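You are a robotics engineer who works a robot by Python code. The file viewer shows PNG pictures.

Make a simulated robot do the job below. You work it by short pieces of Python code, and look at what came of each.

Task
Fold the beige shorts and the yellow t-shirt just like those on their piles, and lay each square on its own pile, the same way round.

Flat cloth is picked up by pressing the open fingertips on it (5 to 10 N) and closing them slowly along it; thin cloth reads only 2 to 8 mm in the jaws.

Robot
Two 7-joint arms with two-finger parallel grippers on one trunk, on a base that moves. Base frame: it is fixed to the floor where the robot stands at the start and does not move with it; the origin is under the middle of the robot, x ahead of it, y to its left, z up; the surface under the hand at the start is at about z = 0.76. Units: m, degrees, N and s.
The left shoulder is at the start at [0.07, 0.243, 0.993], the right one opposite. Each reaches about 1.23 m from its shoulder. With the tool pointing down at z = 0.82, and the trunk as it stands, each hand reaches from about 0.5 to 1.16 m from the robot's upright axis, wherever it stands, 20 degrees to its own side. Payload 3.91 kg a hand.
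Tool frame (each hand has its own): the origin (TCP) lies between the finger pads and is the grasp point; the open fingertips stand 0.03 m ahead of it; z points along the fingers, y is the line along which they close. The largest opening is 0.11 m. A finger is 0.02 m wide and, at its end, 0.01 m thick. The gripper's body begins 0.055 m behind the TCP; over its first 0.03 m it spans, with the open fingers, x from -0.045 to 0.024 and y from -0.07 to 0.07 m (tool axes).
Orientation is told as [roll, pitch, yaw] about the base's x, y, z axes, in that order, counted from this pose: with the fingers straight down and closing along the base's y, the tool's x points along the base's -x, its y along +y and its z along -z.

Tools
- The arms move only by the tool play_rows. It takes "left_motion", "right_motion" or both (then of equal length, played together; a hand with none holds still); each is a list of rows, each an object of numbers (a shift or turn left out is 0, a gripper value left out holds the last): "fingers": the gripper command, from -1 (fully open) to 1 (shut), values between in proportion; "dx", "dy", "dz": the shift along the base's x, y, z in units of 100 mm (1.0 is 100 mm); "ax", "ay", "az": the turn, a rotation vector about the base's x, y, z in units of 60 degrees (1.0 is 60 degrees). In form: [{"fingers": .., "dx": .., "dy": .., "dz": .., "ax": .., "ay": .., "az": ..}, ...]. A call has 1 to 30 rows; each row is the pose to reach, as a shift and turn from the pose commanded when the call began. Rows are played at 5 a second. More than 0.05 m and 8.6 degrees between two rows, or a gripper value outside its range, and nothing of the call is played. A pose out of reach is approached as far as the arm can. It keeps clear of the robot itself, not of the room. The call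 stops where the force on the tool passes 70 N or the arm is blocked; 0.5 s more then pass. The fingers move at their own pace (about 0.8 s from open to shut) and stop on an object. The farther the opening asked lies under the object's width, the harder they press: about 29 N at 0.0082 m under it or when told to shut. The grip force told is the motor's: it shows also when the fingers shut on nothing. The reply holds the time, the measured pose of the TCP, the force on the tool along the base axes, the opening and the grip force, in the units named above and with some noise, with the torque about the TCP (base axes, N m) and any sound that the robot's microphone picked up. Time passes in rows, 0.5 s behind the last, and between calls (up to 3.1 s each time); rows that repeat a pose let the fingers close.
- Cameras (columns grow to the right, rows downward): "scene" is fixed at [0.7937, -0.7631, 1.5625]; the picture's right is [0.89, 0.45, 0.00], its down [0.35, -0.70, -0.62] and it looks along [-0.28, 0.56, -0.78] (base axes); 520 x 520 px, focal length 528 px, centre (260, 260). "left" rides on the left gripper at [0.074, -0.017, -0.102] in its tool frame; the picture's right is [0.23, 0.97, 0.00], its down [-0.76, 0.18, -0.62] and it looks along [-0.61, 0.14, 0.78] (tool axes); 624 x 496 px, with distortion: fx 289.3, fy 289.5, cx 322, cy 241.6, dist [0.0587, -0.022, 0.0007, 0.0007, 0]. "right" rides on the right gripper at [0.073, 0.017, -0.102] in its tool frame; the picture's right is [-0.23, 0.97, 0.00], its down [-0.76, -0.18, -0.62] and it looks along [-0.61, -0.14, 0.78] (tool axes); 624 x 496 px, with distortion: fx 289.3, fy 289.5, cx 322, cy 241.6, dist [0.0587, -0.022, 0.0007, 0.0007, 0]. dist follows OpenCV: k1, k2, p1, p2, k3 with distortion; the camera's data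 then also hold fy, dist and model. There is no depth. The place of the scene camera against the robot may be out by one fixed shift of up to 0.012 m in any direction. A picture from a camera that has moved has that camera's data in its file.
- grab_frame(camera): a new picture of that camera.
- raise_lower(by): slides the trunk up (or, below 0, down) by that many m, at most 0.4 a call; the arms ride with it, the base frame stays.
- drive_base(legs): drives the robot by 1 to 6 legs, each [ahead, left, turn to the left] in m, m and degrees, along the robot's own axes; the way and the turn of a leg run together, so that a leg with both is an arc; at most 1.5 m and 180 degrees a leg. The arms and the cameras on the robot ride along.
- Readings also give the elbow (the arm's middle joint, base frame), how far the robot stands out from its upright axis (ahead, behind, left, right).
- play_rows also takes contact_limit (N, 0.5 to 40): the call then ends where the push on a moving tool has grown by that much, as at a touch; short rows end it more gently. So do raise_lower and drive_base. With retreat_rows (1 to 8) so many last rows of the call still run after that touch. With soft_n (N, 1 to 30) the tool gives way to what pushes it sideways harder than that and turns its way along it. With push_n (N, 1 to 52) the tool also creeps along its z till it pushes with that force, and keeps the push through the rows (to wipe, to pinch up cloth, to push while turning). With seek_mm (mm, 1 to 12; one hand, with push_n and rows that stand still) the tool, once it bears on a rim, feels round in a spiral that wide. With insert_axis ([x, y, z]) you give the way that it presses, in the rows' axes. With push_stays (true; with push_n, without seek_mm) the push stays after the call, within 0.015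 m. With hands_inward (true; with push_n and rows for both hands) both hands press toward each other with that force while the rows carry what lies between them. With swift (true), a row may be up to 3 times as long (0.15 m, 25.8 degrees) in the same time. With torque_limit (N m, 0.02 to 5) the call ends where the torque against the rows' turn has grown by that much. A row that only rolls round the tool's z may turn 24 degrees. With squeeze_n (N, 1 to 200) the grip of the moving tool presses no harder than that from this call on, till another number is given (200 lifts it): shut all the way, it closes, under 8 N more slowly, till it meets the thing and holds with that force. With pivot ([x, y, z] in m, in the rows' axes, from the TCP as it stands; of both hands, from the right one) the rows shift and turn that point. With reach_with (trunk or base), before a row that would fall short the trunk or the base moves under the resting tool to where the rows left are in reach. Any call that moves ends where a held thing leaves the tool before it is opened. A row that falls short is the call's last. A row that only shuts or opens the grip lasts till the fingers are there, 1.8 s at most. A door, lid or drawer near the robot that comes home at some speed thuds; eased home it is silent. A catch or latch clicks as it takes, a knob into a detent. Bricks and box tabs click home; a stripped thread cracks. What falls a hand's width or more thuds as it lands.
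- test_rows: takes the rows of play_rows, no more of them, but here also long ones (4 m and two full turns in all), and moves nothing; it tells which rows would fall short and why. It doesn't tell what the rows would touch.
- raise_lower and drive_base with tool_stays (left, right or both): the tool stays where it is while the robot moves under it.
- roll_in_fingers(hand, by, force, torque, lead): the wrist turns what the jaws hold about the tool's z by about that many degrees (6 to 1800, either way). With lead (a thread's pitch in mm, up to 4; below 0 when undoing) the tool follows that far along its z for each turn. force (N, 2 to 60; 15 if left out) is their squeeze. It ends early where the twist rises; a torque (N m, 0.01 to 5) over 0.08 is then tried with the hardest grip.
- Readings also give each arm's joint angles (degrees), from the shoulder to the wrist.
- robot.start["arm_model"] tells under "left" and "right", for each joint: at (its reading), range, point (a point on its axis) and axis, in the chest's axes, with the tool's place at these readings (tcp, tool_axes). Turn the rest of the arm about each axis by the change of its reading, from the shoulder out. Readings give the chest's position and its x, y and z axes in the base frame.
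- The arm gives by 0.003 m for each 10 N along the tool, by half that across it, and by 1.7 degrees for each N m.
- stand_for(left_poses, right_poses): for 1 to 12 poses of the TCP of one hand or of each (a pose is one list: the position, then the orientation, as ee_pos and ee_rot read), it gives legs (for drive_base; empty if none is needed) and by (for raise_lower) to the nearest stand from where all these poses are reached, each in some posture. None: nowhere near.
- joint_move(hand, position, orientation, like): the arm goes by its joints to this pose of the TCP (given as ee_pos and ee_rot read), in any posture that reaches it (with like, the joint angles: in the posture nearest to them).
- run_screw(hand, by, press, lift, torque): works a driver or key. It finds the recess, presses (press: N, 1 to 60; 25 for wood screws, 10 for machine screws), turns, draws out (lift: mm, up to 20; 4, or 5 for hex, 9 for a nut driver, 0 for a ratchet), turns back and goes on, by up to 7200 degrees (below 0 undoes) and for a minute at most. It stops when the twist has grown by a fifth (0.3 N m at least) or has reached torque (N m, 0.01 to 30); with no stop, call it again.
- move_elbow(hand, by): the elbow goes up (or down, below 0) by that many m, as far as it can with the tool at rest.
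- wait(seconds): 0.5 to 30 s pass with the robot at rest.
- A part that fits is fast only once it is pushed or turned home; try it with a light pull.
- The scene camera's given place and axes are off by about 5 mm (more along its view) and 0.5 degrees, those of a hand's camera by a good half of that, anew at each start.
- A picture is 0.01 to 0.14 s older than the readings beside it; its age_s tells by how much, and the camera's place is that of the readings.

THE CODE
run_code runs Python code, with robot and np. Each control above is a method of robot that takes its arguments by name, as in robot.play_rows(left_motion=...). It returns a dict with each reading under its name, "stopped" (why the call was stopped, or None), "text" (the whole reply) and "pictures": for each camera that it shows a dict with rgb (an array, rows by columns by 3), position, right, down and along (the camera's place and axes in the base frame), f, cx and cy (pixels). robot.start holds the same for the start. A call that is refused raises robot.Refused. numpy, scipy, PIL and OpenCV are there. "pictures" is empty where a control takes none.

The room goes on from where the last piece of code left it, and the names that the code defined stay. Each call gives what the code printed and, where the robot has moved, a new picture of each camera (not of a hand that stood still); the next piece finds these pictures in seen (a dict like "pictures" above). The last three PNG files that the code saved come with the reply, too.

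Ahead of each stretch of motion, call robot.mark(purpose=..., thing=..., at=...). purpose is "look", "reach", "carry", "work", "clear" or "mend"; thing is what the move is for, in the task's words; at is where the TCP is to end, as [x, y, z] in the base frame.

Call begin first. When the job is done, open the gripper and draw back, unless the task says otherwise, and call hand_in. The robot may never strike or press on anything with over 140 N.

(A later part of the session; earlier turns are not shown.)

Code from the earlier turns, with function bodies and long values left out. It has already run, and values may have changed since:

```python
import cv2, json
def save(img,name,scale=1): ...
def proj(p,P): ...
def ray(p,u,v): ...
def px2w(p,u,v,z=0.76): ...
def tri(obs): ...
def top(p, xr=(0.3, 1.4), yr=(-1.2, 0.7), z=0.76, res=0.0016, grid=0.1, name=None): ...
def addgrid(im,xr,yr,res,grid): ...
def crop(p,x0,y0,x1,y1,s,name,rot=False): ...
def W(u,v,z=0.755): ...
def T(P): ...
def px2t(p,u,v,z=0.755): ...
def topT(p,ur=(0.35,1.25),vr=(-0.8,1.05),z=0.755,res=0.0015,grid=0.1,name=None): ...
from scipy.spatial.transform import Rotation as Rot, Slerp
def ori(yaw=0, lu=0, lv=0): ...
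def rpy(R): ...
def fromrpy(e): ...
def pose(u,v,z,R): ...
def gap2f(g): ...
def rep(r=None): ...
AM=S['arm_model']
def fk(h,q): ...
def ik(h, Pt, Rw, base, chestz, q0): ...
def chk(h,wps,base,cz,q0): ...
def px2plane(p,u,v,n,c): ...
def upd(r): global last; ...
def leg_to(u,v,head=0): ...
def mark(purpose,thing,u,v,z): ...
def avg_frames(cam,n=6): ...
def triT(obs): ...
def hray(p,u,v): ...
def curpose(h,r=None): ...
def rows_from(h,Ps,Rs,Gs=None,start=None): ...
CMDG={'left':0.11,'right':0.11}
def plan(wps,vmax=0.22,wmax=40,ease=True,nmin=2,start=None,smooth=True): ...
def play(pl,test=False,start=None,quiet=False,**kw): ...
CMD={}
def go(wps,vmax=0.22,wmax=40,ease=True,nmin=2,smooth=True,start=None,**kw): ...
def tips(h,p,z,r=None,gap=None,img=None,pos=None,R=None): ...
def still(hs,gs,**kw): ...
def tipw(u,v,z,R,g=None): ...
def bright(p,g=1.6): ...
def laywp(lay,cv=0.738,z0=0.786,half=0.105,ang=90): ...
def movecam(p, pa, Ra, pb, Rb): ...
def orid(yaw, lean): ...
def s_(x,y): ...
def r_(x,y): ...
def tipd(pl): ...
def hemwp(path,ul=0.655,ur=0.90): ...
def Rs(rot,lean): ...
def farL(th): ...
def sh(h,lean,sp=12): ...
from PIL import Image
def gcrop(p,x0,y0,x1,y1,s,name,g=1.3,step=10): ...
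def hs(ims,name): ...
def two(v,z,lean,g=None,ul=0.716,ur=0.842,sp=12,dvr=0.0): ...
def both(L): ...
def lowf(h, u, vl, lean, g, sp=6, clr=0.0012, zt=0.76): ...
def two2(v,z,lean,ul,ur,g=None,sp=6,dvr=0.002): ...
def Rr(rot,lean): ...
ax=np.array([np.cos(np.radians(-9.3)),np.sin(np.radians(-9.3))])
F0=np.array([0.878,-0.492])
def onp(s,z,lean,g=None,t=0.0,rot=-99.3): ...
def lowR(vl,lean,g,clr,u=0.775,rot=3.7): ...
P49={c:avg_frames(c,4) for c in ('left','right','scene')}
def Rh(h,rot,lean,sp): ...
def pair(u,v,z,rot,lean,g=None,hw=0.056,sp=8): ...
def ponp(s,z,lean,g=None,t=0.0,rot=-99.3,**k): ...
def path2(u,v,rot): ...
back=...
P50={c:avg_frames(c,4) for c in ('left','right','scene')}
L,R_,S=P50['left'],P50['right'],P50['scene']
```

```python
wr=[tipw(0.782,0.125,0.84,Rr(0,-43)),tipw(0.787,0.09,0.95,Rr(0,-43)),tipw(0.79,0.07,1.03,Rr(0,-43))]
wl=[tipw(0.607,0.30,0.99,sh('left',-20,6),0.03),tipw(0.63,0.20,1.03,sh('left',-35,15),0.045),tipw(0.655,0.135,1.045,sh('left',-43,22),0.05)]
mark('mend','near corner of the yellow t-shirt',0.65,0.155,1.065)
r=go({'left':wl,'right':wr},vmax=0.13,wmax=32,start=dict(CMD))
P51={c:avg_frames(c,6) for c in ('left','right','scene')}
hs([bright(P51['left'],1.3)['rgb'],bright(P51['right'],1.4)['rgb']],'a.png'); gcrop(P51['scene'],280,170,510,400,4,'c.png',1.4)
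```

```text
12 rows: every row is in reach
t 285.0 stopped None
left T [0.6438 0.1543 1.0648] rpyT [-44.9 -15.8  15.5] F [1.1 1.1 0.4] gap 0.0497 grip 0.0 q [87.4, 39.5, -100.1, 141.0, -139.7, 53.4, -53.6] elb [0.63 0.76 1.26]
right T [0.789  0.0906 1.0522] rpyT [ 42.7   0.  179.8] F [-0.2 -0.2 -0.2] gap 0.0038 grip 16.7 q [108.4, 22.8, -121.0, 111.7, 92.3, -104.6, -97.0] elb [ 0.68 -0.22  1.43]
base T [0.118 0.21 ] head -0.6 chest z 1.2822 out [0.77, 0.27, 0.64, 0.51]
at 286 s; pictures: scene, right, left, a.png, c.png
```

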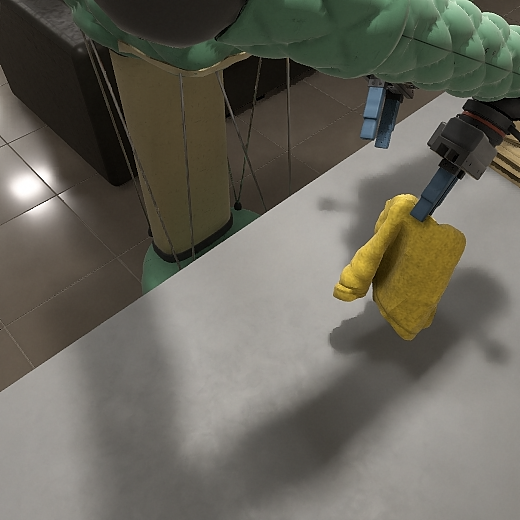

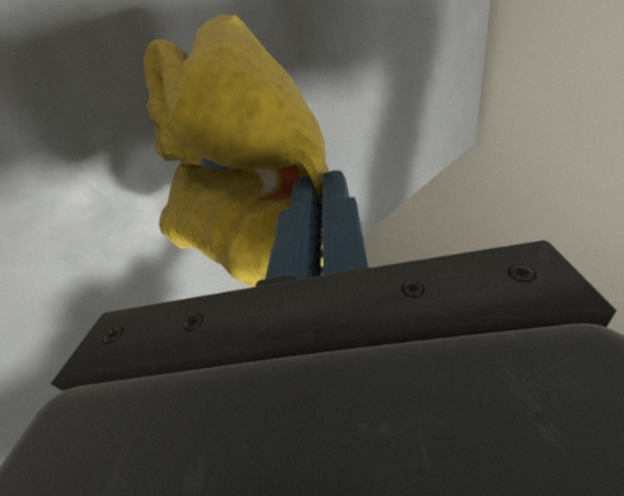

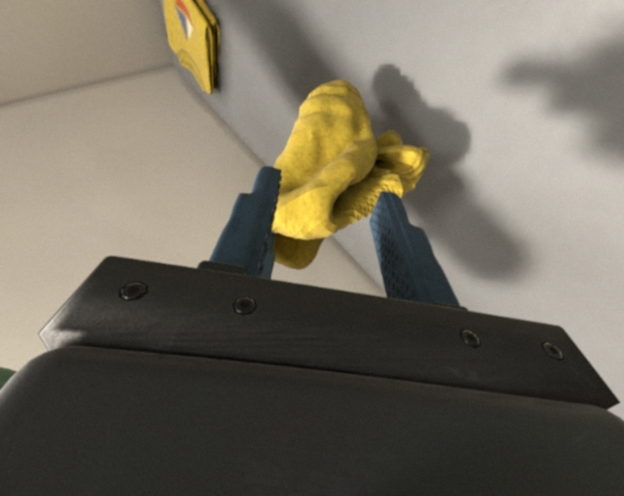

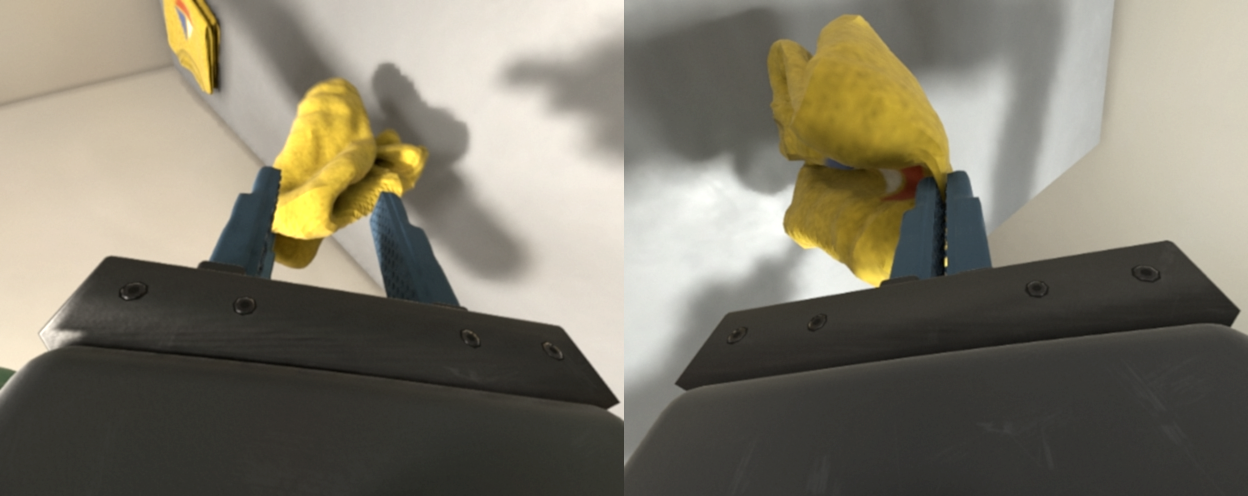

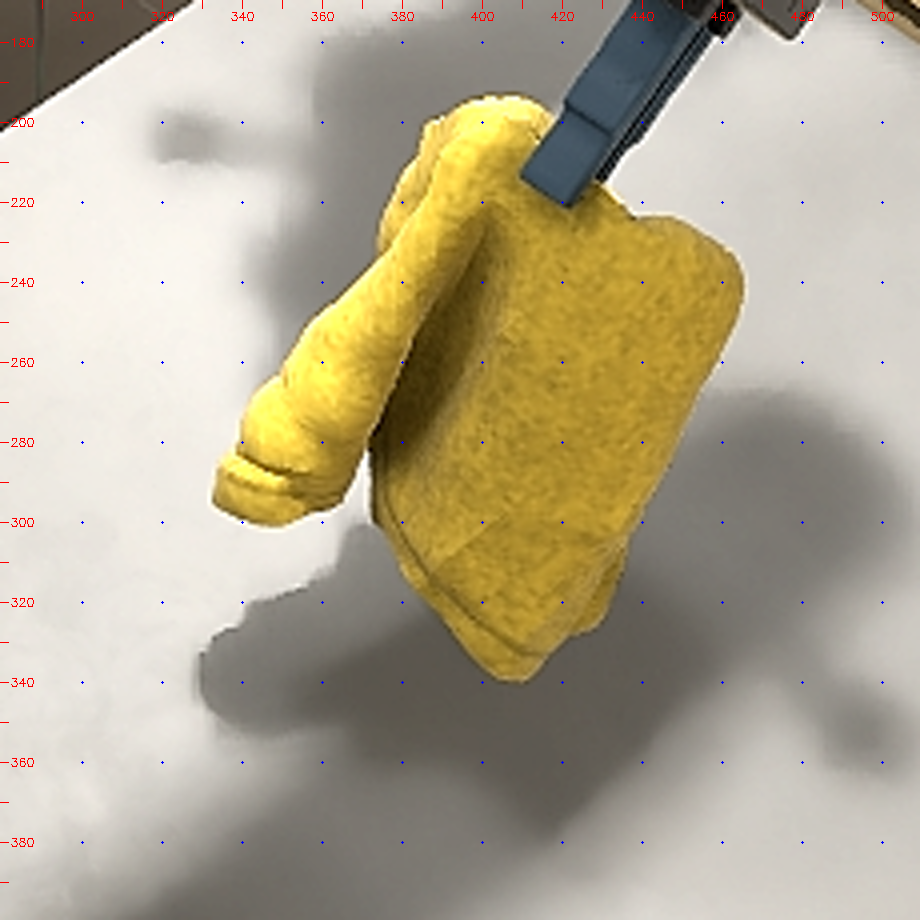

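```python
P51={c:avg_frames(c,6) for c in ('left','right','scene')}
gcrop(P51['left'],250,65,450,280,5,'a.png',1.15); gcrop(P51['right'],130,0,370,300,4,'b.png',1.8)
print([np.round(T(np.array(P51[c]['position'])),3) for c in ('left','right')])
```

```text
[array([0.537, 0.188, 1.127]), array([0.862, 0.147, 1.139])]
at 286 s; pictures: a.png, b.png
```

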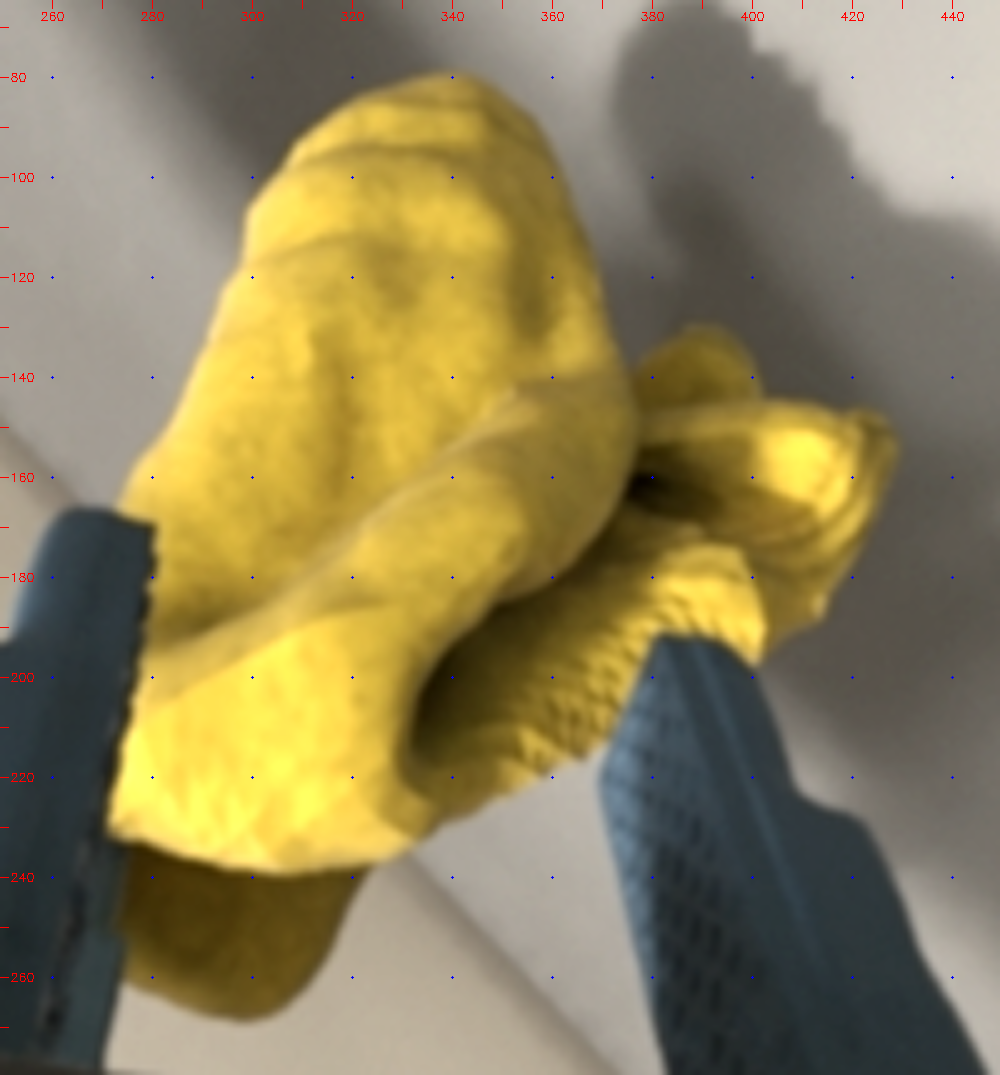

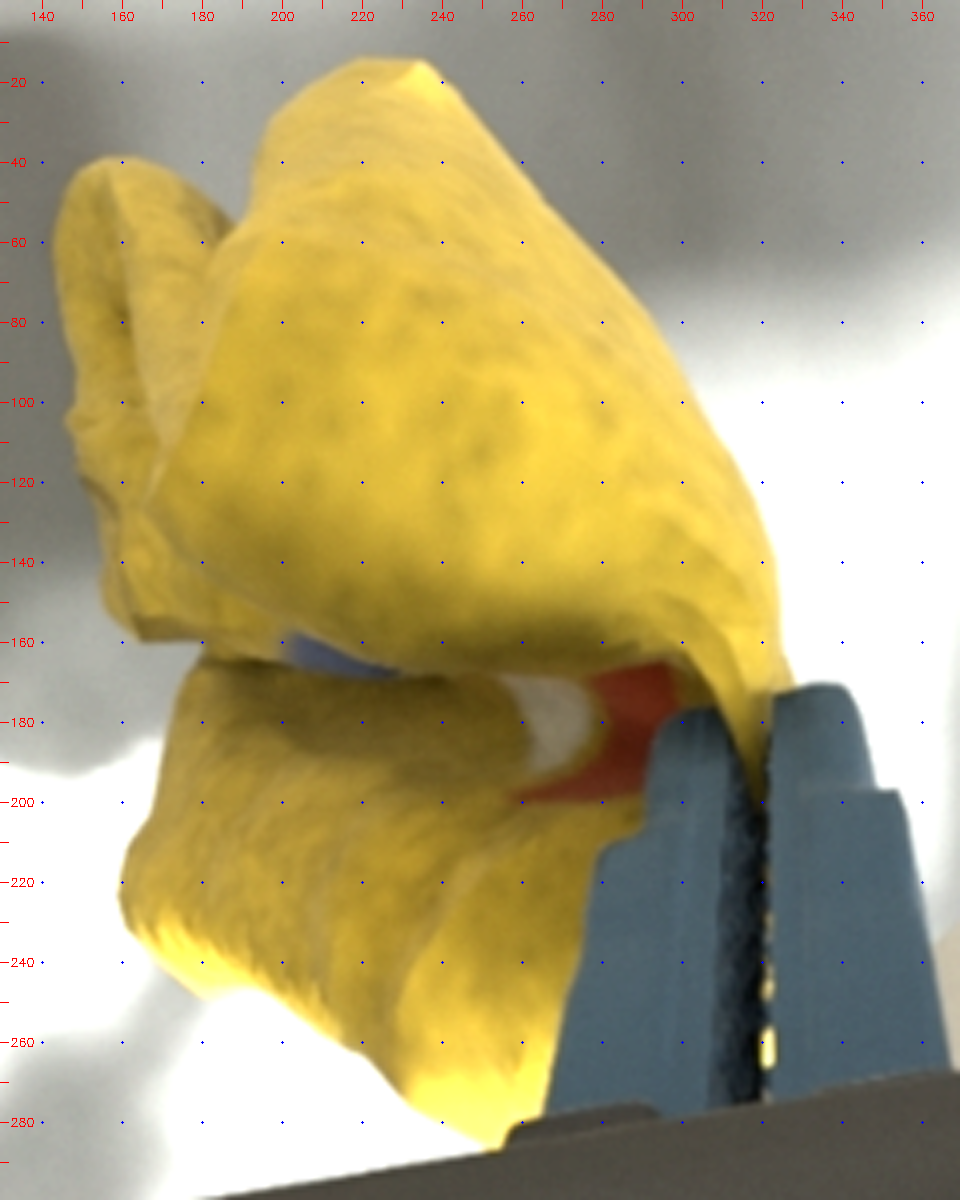

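```python
L,R_,S=P51['left'],P51['right'],P51['scene']
def ray(p,x,y):
    c=T(np.array(p['position'])); q=px2t(p,x,y,c[2]-0.1); d=np.array(q)-c; return c,d/np.linalg.norm(d)
def epi(src,pts,dsts,ds,boxes,s=4,g=(1.2,1.7,1.3),name='a.png'):
    cols=[(255,0,0),(0,0,255),(0,160,0),(255,0,255),(0,200,200),(255,128,0),(0,0,0)]
    out=[]
    for j,p in enumerate([src]+dsts):
        x0,y0,x1,y1=boxes[j]; im=cv2.resize(np.clip(p['rgb'][y0:y1,x0:x1]*float(g[j]),0,255).astype(np.uint8),None,fx=s,fy=s,interpolation=cv2.INTER_CUBIC).copy()
        for k,(x,y) in enumerate(pts):
            if j==0: cv2.circle(im,(int((x-x0+.5)*s),int((y-y0+.5)*s)),5,cols[k],-1); continue
            c,d=ray(src,x,y)
            for t in ds:
                uv=proj(p,W(*(c+d*t))[None])[0]
                if np.all(np.isfinite(uv)):
                    X,Y=int((uv[0]-x0+.5)*s),int((uv[1]-y0+.5)*s); cv2.circle(im,(X,Y),3,cols[k],-1)
                    if round(t*100)%4==0: cv2.putText(im,str(round(t*100)),(X+4,Y),0,0.45,cols[k],1)
        out.append(im)
    H=max(i.shape[0] for i in out); Image.fromarray(np.hstack([np.pad(i,((0,H-i.shape[0]),(0,0),(0,0))) for i in out])).save(name)
pts=[(332,218),(377,150),(340,82),(428,150),(398,178),(305,238),(370,215)]
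epi(L,pts,[R_,S],np.arange(0.2,0.42,0.01),[(250,65,450,300),(130,100,330,340),(310,160,470,360)],s=3)
```

```text
Traceback (most recent call last):
  File "code131", line 3, in ray
    c=T(np.array(p['position'])); q=px2t(p,x,y,c[2]-0.1); d=np.array(q)-c; return c,d/np.linalg.norm(d)
                                    ~~~~^^^^^^^^^^^^^^^^
  File "code4", line 12, in px2t
    def px2t(p,u,v,z=0.755): return T(px2w(p,u,v,z))
                                      ~~~~^^^^^^^^^
  File "code2", line 22, in px2w
    o,d=ray(p,u,v); return o+d*(z-o[2])/d[2]
        ~~~^^^^^^^
  File "code131", line 3, in ray
    c=T(np.array(p['position'])); q=px2t(p,x,y,c[2]-0.1); d=np.array(q)-c; return c,d/np.linalg.norm(d)
RecursionError: maximum recursion depth exceeded
at 286 s; pictures: none, as the robot has not moved
```

```python
import linecache
src=''.join(linecache.getlines('code2'))
i0=src.index('def ray('); i1=src.index('def px2w'); exec(src[i0:i1])
def rayT(p,x,y):
    o,d=ray(p,x,y); return T(o),T(d)
def epi(src,pts,dsts,ds,boxes,s=4,g=(1.2,1.7,1.3),name='a.png'):
    cols=[(255,0,0),(0,0,255),(0,160,0),(255,0,255),(0,200,200),(255,128,0),(0,0,0)]
    out=[]
    for j,p in enumerate([src]+dsts):
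        x0,y0,x1,y1=boxes[j]; im=cv2.resize(np.clip(p['rgb'][y0:y1,x0:x1]*float(g[j]),0,255).astype(np.uint8),None,fx=s,fy=s,interpolation=cv2.INTER_CUBIC).copy()
        for k,(x,y) in enumerate(pts):
            if j==0: cv2.circle(im,(int((x-x0+.5)*s),int((y-y0+.5)*s)),5,cols[k],-1); continue
            c,d=rayT(src,x,y)
            for t in ds:
                uv=proj(p,W(*(c+d*t))[None])[0]
                if np.all(np.isfinite(uv)):
                    X,Y=int((uv[0]-x0+.5)*s),int((uv[1]-y0+.5)*s); cv2.circle(im,(X,Y),3,cols[k],-1)
                    if round(t*100)%4==0: cv2.putText(im,str(round(t*100)),(X+4,Y),0,0.45,cols[k],1)
        out.append(im)
    H=max(i.shape[0] for i in out); Image.fromarray(np.hstack([np.pad(i,((0,H-i.shape[0]),(0,0),(0,0))) for i in out])).save(name)
pts=[(332,218),(377,150),(340,82),(428,150),(398,178),(305,238),(370,215)]
epi(L,pts,[R_,S],np.arange(0.2,0.42,0.01),[(250,65,450,300),(130,100,330,340),(310,160,470,360)],s=3)
for xy in pts:
    c,d=rayT(L,*xy); print(xy,[np.round(c+d*t,3).tolist() for t in (0.24,0.28,0.32,0.36)])
```

```text
(332, 218) [[0.731, 0.124, 1.0], [0.763, 0.113, 0.979], [0.795, 0.102, 0.958], [0.827, 0.092, 0.937]]
(377, 150) [[0.687, 0.112, 0.956], [0.712, 0.1, 0.927], [0.738, 0.087, 0.898], [0.763, 0.075, 0.87]]
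(340, 82) [[0.661, 0.065, 0.962], [0.681, 0.045, 0.934], [0.702, 0.024, 0.906], [0.722, 0.004, 0.879]]
(428, 150) [[0.674, 0.14, 0.935], [0.696, 0.132, 0.903], [0.719, 0.124, 0.871], [0.742, 0.117, 0.839]]
(398, 178) [[0.695, 0.138, 0.953], [0.722, 0.13, 0.924], [0.748, 0.122, 0.896], [0.775, 0.114, 0.867]]
(305, 238) [[0.744, 0.121, 1.025], [0.778, 0.11, 1.008], [0.813, 0.099, 0.99], [0.847, 0.087, 0.973]]
(370, 215) [[0.72, 0.143, 0.978], [0.751, 0.136, 0.954], [0.781, 0.128, 0.929], [0.812, 0.121, 0.904]]
at 286 s; pictures: a.png
```

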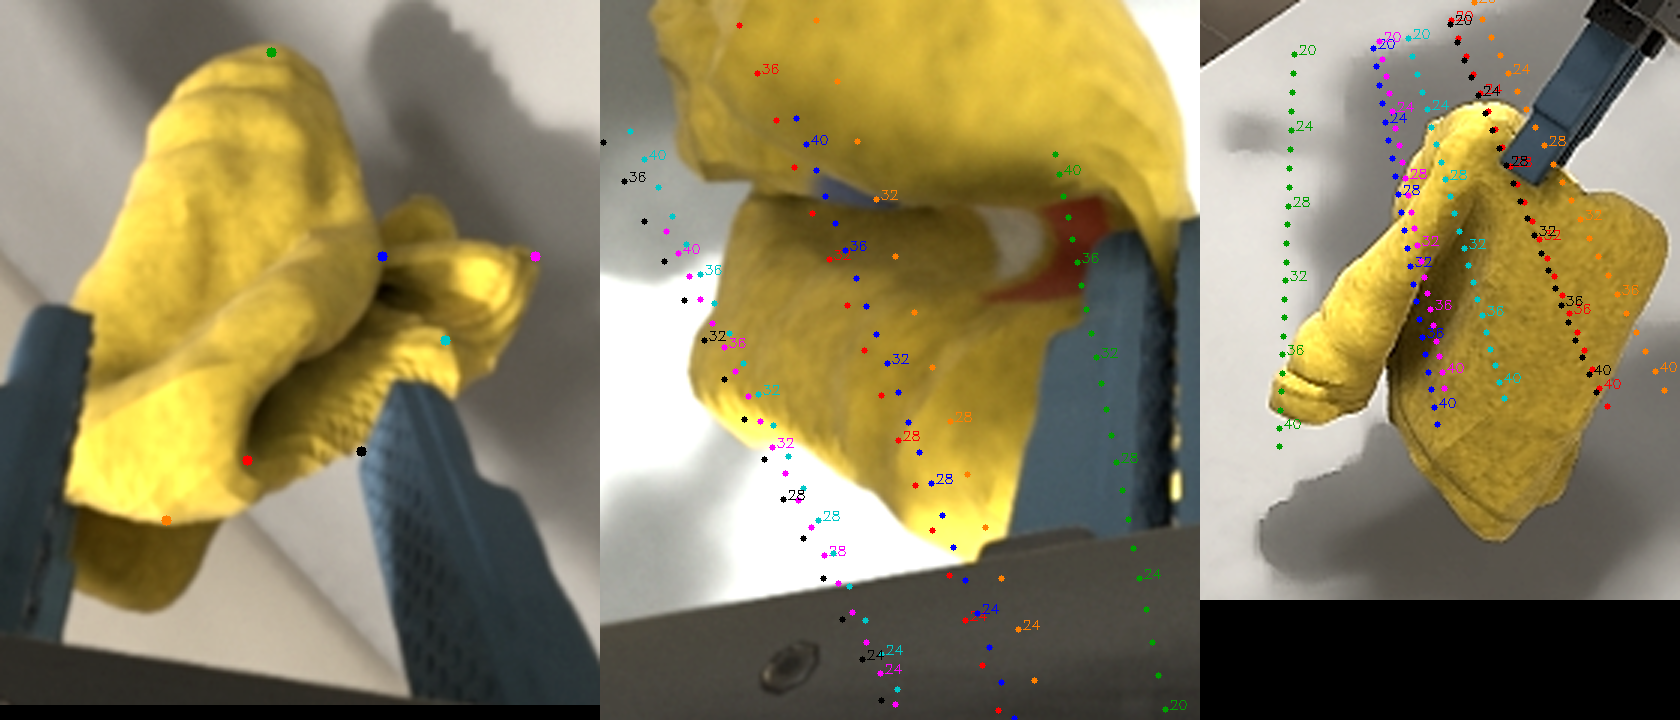

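```python
wr=[tipw(0.79,0.07,1.03,Rh('right',0,-3,14))]
wl=[tipw(0.668,0.10,1.05,Rh('left',-12,-5,38),0.065)]
mark('mend','near corner of the yellow t-shirt',0.65,0.105,1.075)
r=go({'left':wl,'right':wr},vmax=0.1,wmax=25,start=dict(CMD))
P52={c:avg_frames(c,8) for c in ('left','right','scene')}
hs([bright(P52['left'],1.3)['rgb'],bright(P52['right'],1.4)['rgb']],'a.png'); gcrop(P52['scene'],280,150,510,380,4,'c.png',1.4)
```

```text
11 rows: every row is in reach
t 289.3 stopped None
left T [0.6498 0.1061 1.0737] rpyT [ -6.  -37.8  -8.2] F [0.3 0.6 0.1] gap 0.0637 grip 0.1 q [102.4, 18.2, -107.9, 136.3, -130.5, 81.4, -64.2] elb [0.71 0.58 1.38]
right T [0.7955 0.0715 1.0594] rpyT [  2.9 -14.3 179. ] F [ 0.2  0.1 -0.1] gap 0.0038 grip 16.3 q [101.8, 40.1, -108.2, 110.8, 106.6, -84.9, -112.8] elb [ 0.62 -0.36  1.36]
base T [0.118 0.21 ] head -0.6 chest z 1.2819 out [0.8, 0.27, 0.47, 0.66]
at 290 s; pictures: scene, right, left, a.png, c.png
```

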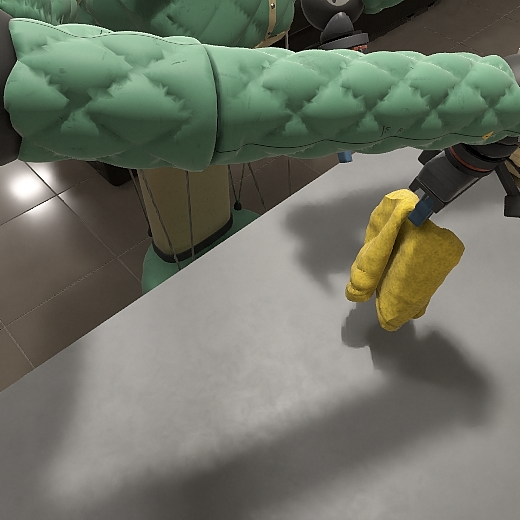

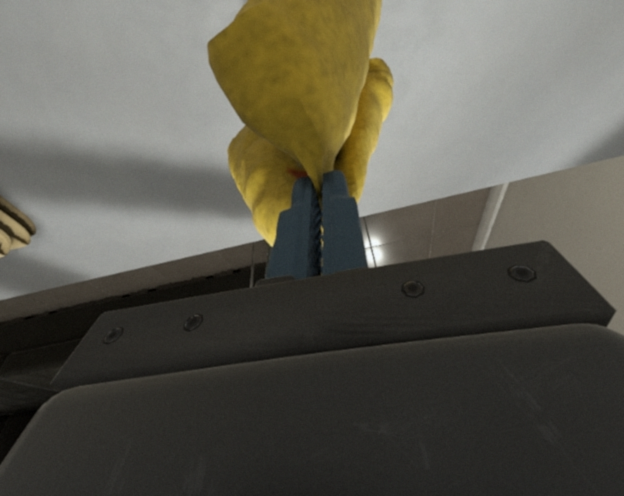

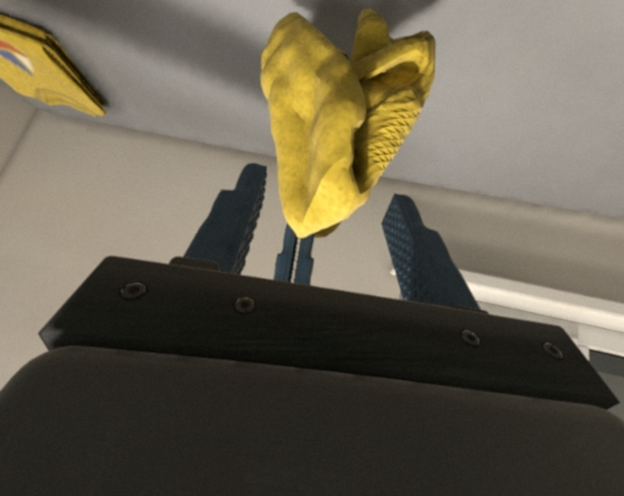

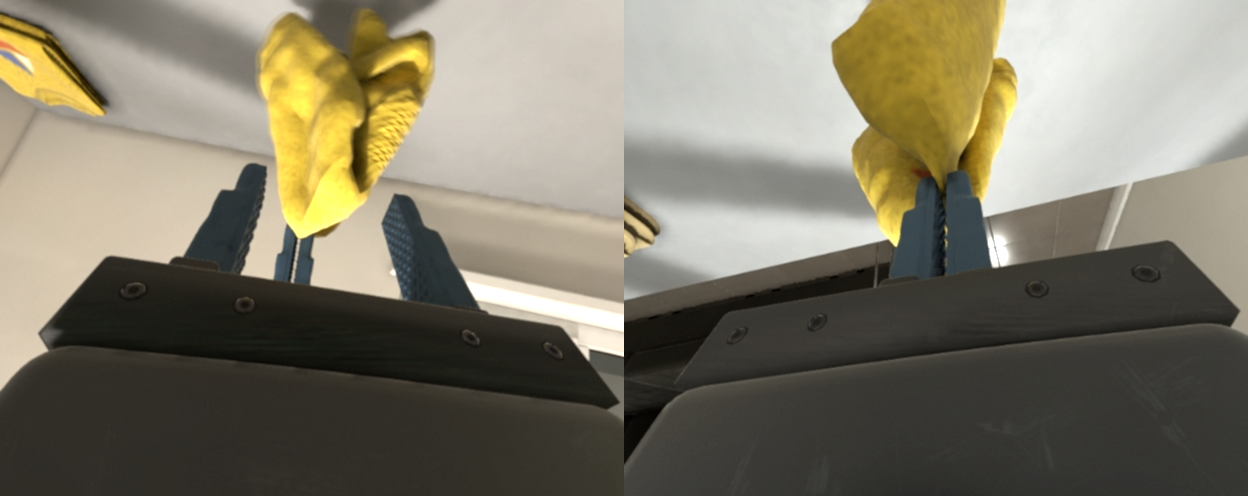

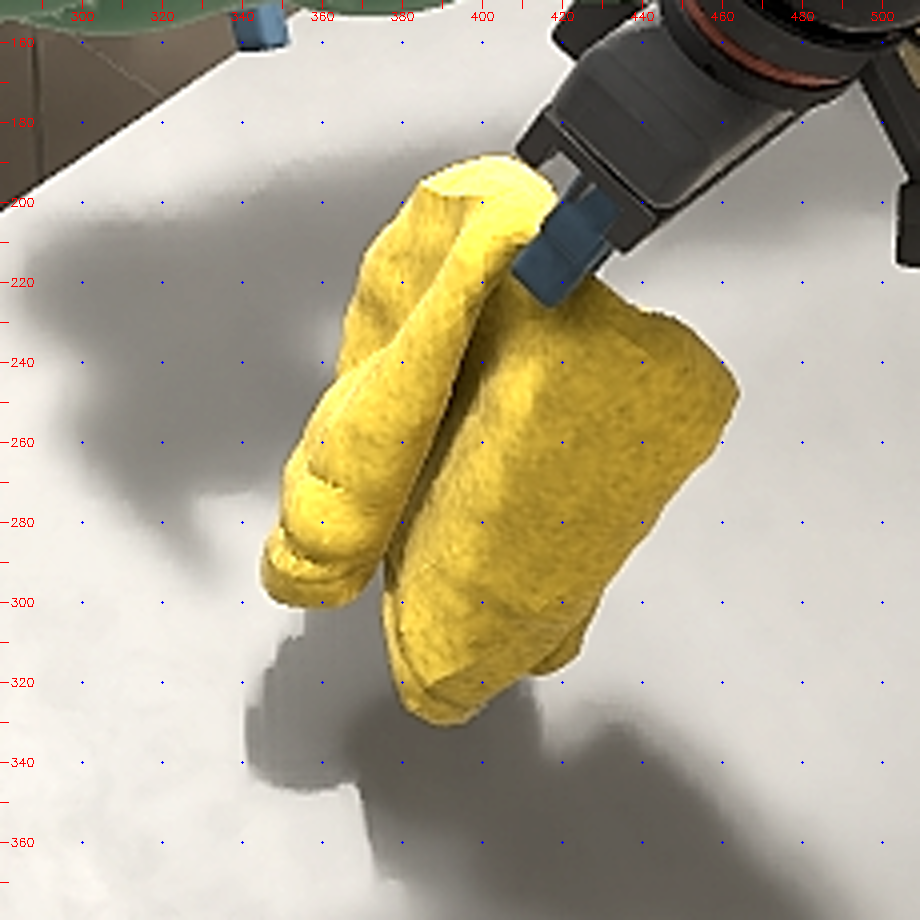

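```python
P52={c:avg_frames(c,6) for c in ('left','right','scene')}
L,R_,S=P52['left'],P52['right'],P52['scene']
gcrop(L,240,0,450,260,4,'b.png',1.25)
pts=[(302,236),(335,222),(362,200),(352,165),(363,118),(290,14),(432,36)]
epi(L,pts,[R_,S],np.arange(0.16,0.40,0.01),[(240,0,450,260),(200,40,400,300),(320,150,480,350)],s=3)
for xy in pts:
    c,d=rayT(L,*xy); print(xy,[np.round(c+d*t,3).tolist() for t in (0.20,0.22,0.24,0.28,0.32)])
```

```text
(302, 236) [[0.72, 0.088, 1.06], [0.739, 0.085, 1.055], [0.758, 0.082, 1.05], [0.796, 0.076, 1.039], [0.834, 0.07, 1.029]]
(335, 222) [[0.717, 0.108, 1.046], [0.736, 0.107, 1.039], [0.755, 0.106, 1.033], [0.793, 0.104, 1.02], [0.831, 0.102, 1.007]]
(362, 200) [[0.711, 0.123, 1.029], [0.729, 0.123, 1.021], [0.747, 0.124, 1.012], [0.784, 0.125, 0.996], [0.82, 0.126, 0.98]]
(352, 165) [[0.701, 0.111, 1.01], [0.718, 0.111, 1.0], [0.736, 0.11, 0.99], [0.77, 0.109, 0.97], [0.805, 0.108, 0.95]]
(363, 118) [[0.685, 0.112, 0.986], [0.7, 0.112, 0.974], [0.716, 0.111, 0.961], [0.747, 0.11, 0.936], [0.779, 0.109, 0.911]]
(290, 14) [[0.649, 0.063, 0.961], [0.661, 0.058, 0.945], [0.673, 0.052, 0.93], [0.697, 0.042, 0.9], [0.721, 0.031, 0.87]]
(432, 36) [[0.653, 0.139, 0.956], [0.665, 0.142, 0.94], [0.678, 0.144, 0.925], [0.702, 0.148, 0.894], [0.727, 0.153, 0.863]]
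at 290 s; pictures: b.png, a.png
```

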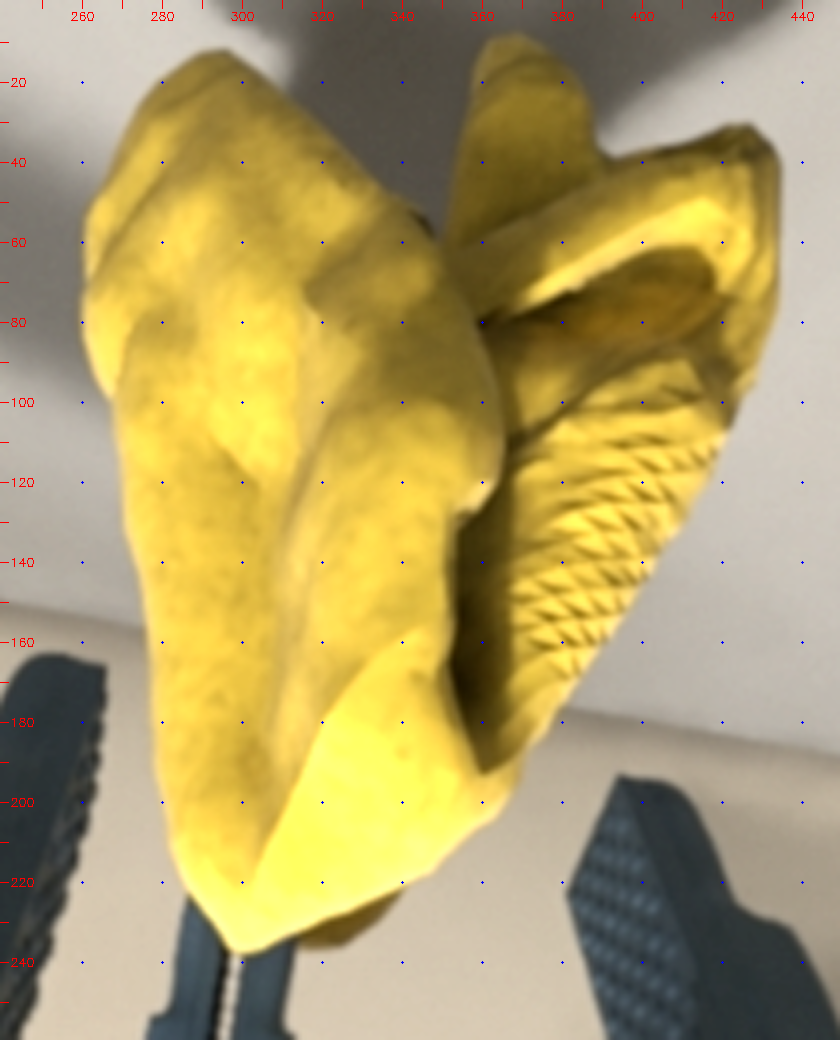

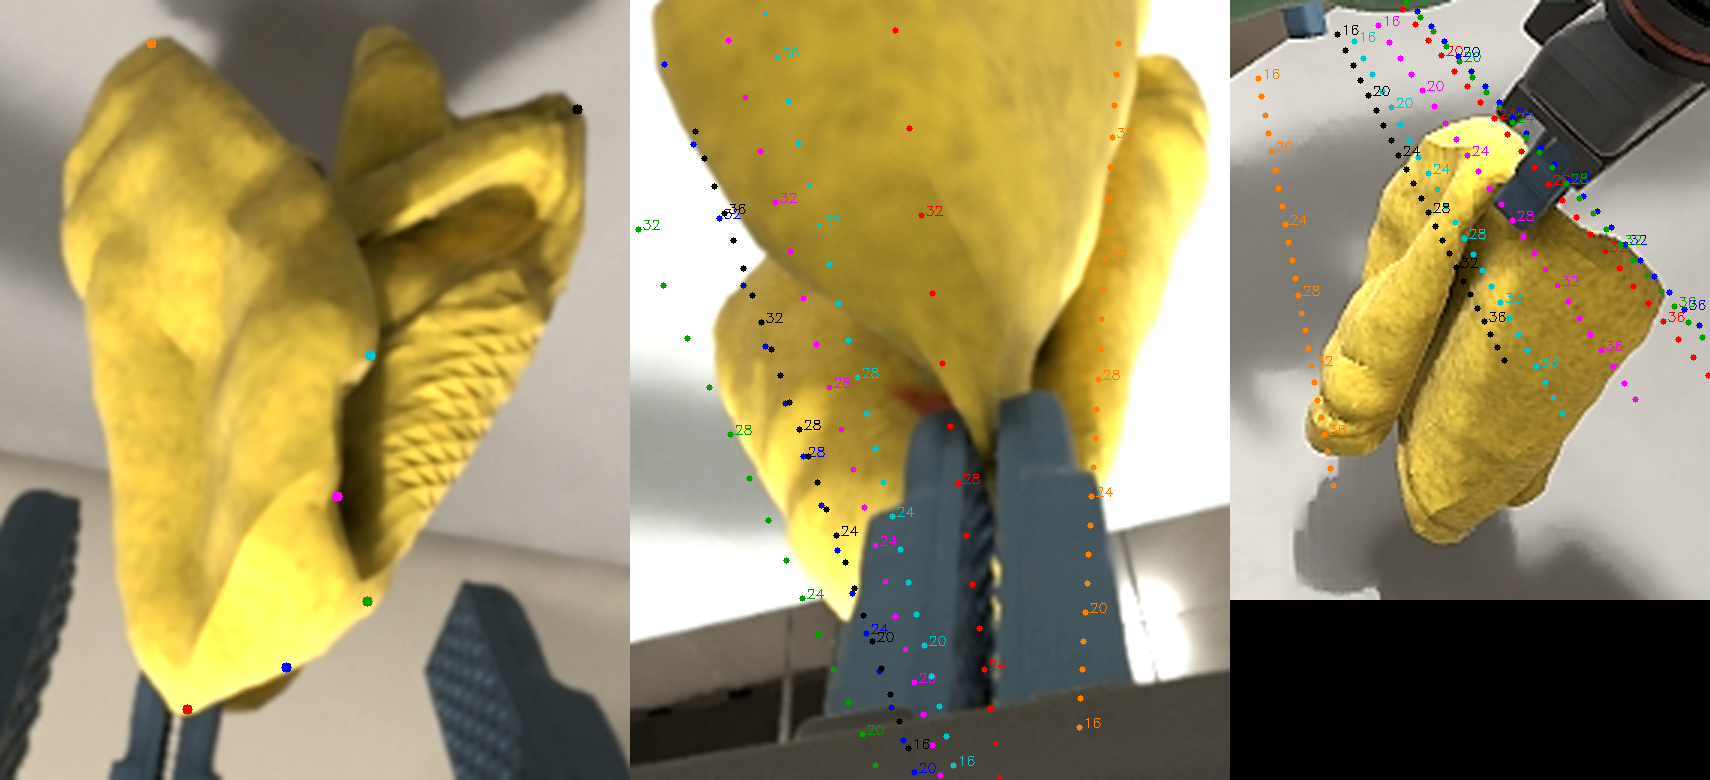

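```python
Rg=Rh('left',-32,0,42)
wl=[tipw(0.712,0.12,1.042,Rg,0.08),tipw(0.745,0.10,1.002,Rg,0.08)]
mark('mend','near corner of the yellow t-shirt',0.728,0.111,1.024)
r=go({'left':wl},vmax=0.06,wmax=25,start={'left':CMD['left']})
P53={c:avg_frames(c,4) for c in ('left','right','scene')}
hs([bright(P53['left'],1.3)['rgb'],bright(P53['right'],1.4)['rgb']],'a.png'); gcrop(P53['scene'],280,130,510,360,4,'c.png',1.4)
```

```text
12 rows: every row is in reach
t 293.0 stopped None
left T [0.7277 0.1103 1.0244] rpyT [  0.2 -41.9 -32. ] F [0.8 0.8 0.5] gap 0.0808 grip 0.0 q [101.5, 23.1, -115.5, 129.8, -142.0, 62.9, -85.8] elb [0.7  0.63 1.37]
right T [0.7955 0.0713 1.0594] rpyT [  2.9 -14.3 179. ] F [ 0.   0.  -0.3] gap 0.0038 grip 16.4 q [101.8, 40.2, -108.2, 110.9, 106.6, -84.9, -112.8] elb [ 0.62 -0.36  1.36]
base T [0.118 0.21 ] head -0.6 chest z 1.2813 out [0.8, 0.27, 0.51, 0.66]
at 293 s; pictures: scene, left, a.png, c.png
```

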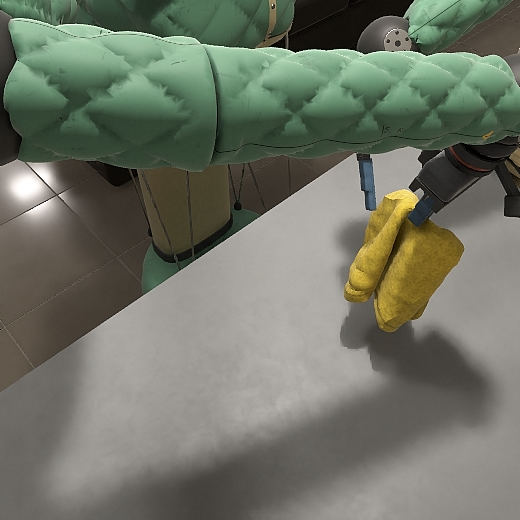

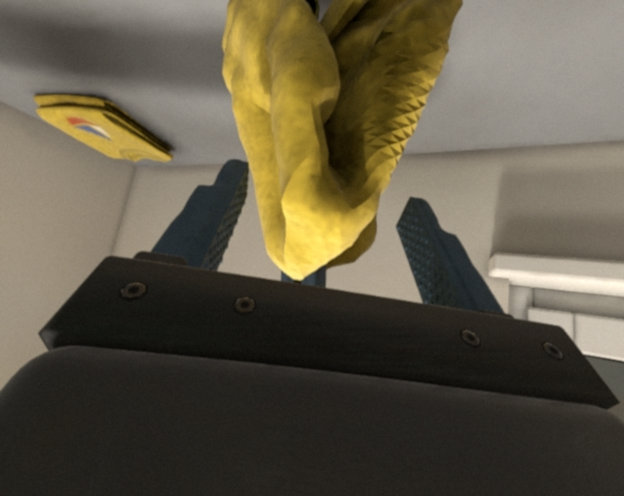

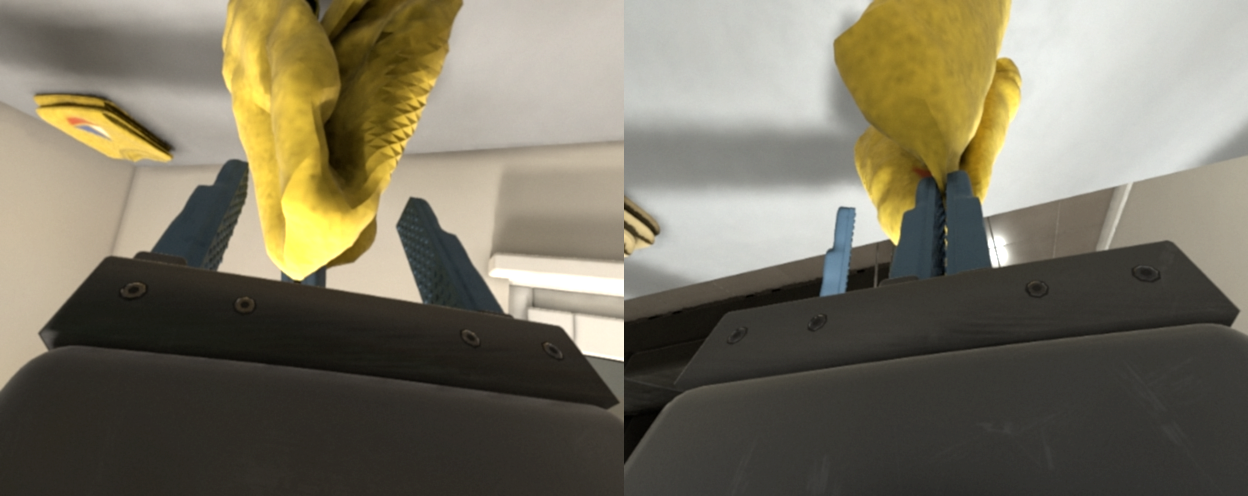

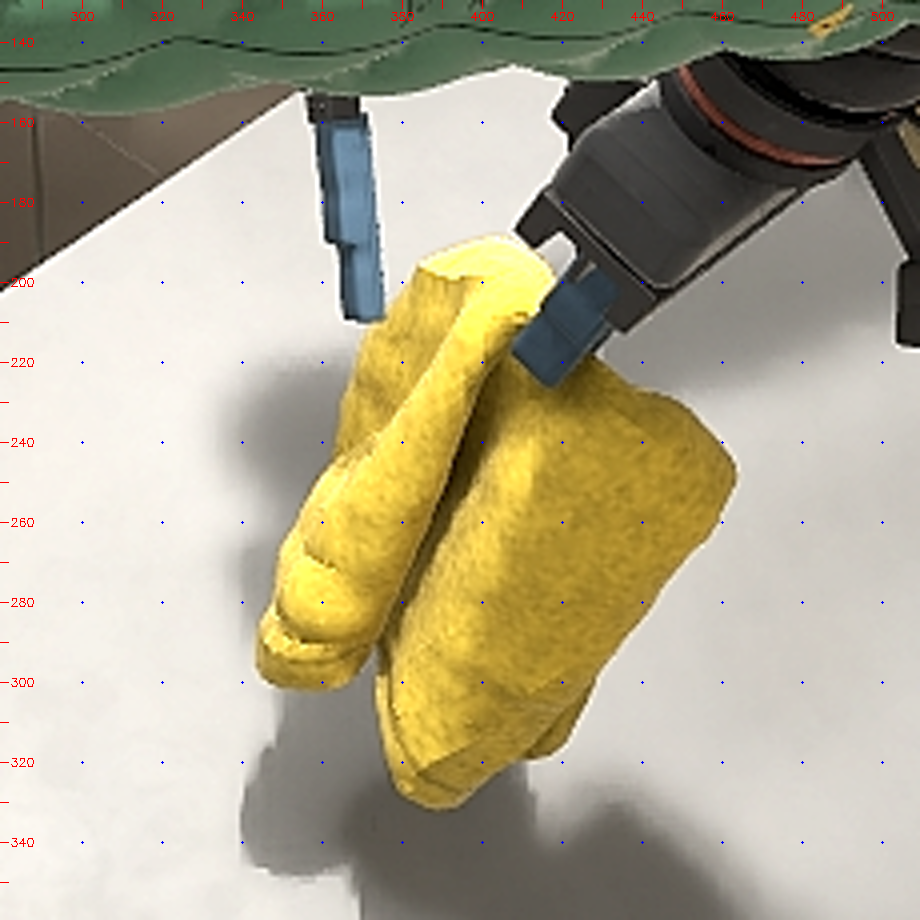

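```python
L2,L3=P52['left'],P53['left']
gcrop(L3,210,60,450,290,4,'a.png',1.3)
c,Rc=curpose('left')
for nm,a,b in [('top',(300,237),(298,279)),('saddle',(360,192),(352,207)),('tri',(345,158),(303,165)),('bulge',(363,122),(337,103)),('outer',(366,202),(376,215))]:
    X,e=triT([(L2,*a),(L3,*b)]); print(nm,X,e,'tool',np.round(Rc.inv().apply(W(*X)-W(*c)),3))
```

```text
top [0.7786 0.0768 1.0453] [[0.0, 0.0], [-0.0, -0.0]] tool [-0.059 -0.001  0.025]
saddle [0.7348 0.1206 1.0117] [[-0.0, -0.1], [0.1, 0.2]] tool [0.008 0.012 0.01 ]
tri [0.7102 0.1052 1.0016] [[-0.1, 1.4], [-0.6, -2.4]] tool [ 0.024 -0.014  0.009]
bulge [0.7188 0.1117 0.9661] [[-0.9, 3.9], [-0.5, -7.0]] tool [ 0.045 -0.004  0.038]
outer [0.7554 0.1273 1.0093] [[-0.1, -0.7], [0.4, 1.0]] tool [-0.001  0.029  0.021]
at 293 s; pictures: a.png
```

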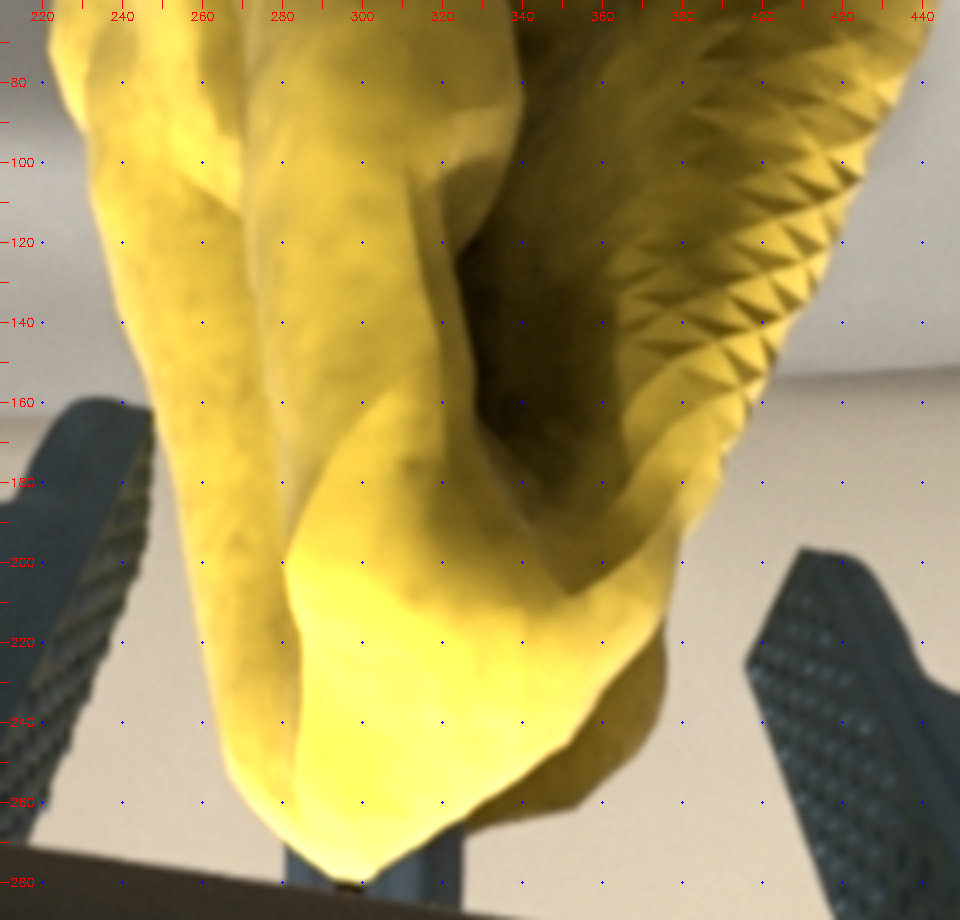

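```python
d=T(Rg.apply([-0.001,0.006,0.0])); p=np.array(CMD['left'][0])+d
rows=rows_from('left',[CMD['left'][0]+d*0.5,p,p,p,p,p,p,p],[Rg]*8,[0.05,0.03,0.015,0,0,0,0,0],CMD['left'])
r=upd(robot.play_rows(left_motion=rows,squeeze_n=20)); CMD['left']=(p,Rg); CMDG['left']=0.0; rep()
if r['left_finger_gap']>0.0015 and not r['stopped']:
    mark('mend','straighten the fold edge of the yellow t-shirt',0.71,0.07,1.05)
    wl=[tipw(0.731,0.092,1.013,Rh('left',-16,0,35)),tipw(0.724,0.071,1.022,Rh('left',0,-3,28))]
    wr=[tipw(0.79,0.07,1.03,Rh('right',0,-3,11)),tipw(0.79,0.07,1.03,Rh('right',0,-3,8))]
    r=go({'left':wl,'right':wr},vmax=0.05,wmax=22,start=dict(CMD))
P54={c:avg_frames(c,4) for c in ('left','right','scene')}
hs([bright(P54['left'],1.3)['rgb'],bright(P54['right'],1.4)['rgb']],'a.png'); gcrop(P54['scene'],280,130,510,360,4,'c.png',1.4)
```

```text
t 296.6 stopped None
left T [0.7318 0.1155 1.0251] rpyT [  0.3 -41.8 -32.1] F [0.6 0.8 0.4] gap 0.0056 grip 16.5 q [101.6, 23.8, -115.6, 129.7, -141.8, 62.4, -86.5] elb [0.69 0.64 1.37]
right T [0.7957 0.0715 1.0593] rpyT [  2.9 -14.3 179. ] F [-0.   0.1 -0.2] gap 0.0038 grip 17.0 q [101.8, 40.2, -108.2, 110.9, 106.6, -84.9, -112.8] elb [ 0.62 -0.36  1.36]
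base T [0.118 0.21 ] head -0.6 chest z 1.2812 out [0.8, 0.27, 0.52, 0.66]
10 rows: every row is in reach
t 299.2 stopped None
left T [0.7098 0.0721 1.0486] rpyT [ -3.1 -27.8   1.3] F [ 0.2  0.6 -0.2] gap 0.0056 grip 16.7 q [100.7, 14.4, -106.8, 123.4, -117.3, 80.3, -65.1] elb [0.72 0.55 1.37]
right T [0.7921 0.0712 1.0606] rpyT [  2.8  -8.  179.4] F [-0.  -0.2  0.2] gap 0.0038 grip 17.1 q [102.5, 41.1, -108.3, 114.2, 100.8, -82.3, -109.9] elb [ 0.61 -0.37  1.36]
base T [0.118 0.21 ] head -0.6 chest z 1.2821 out [0.79, 0.27, 0.43, 0.66]
at 300 s; pictures: scene, right, left, a.png, c.png
```

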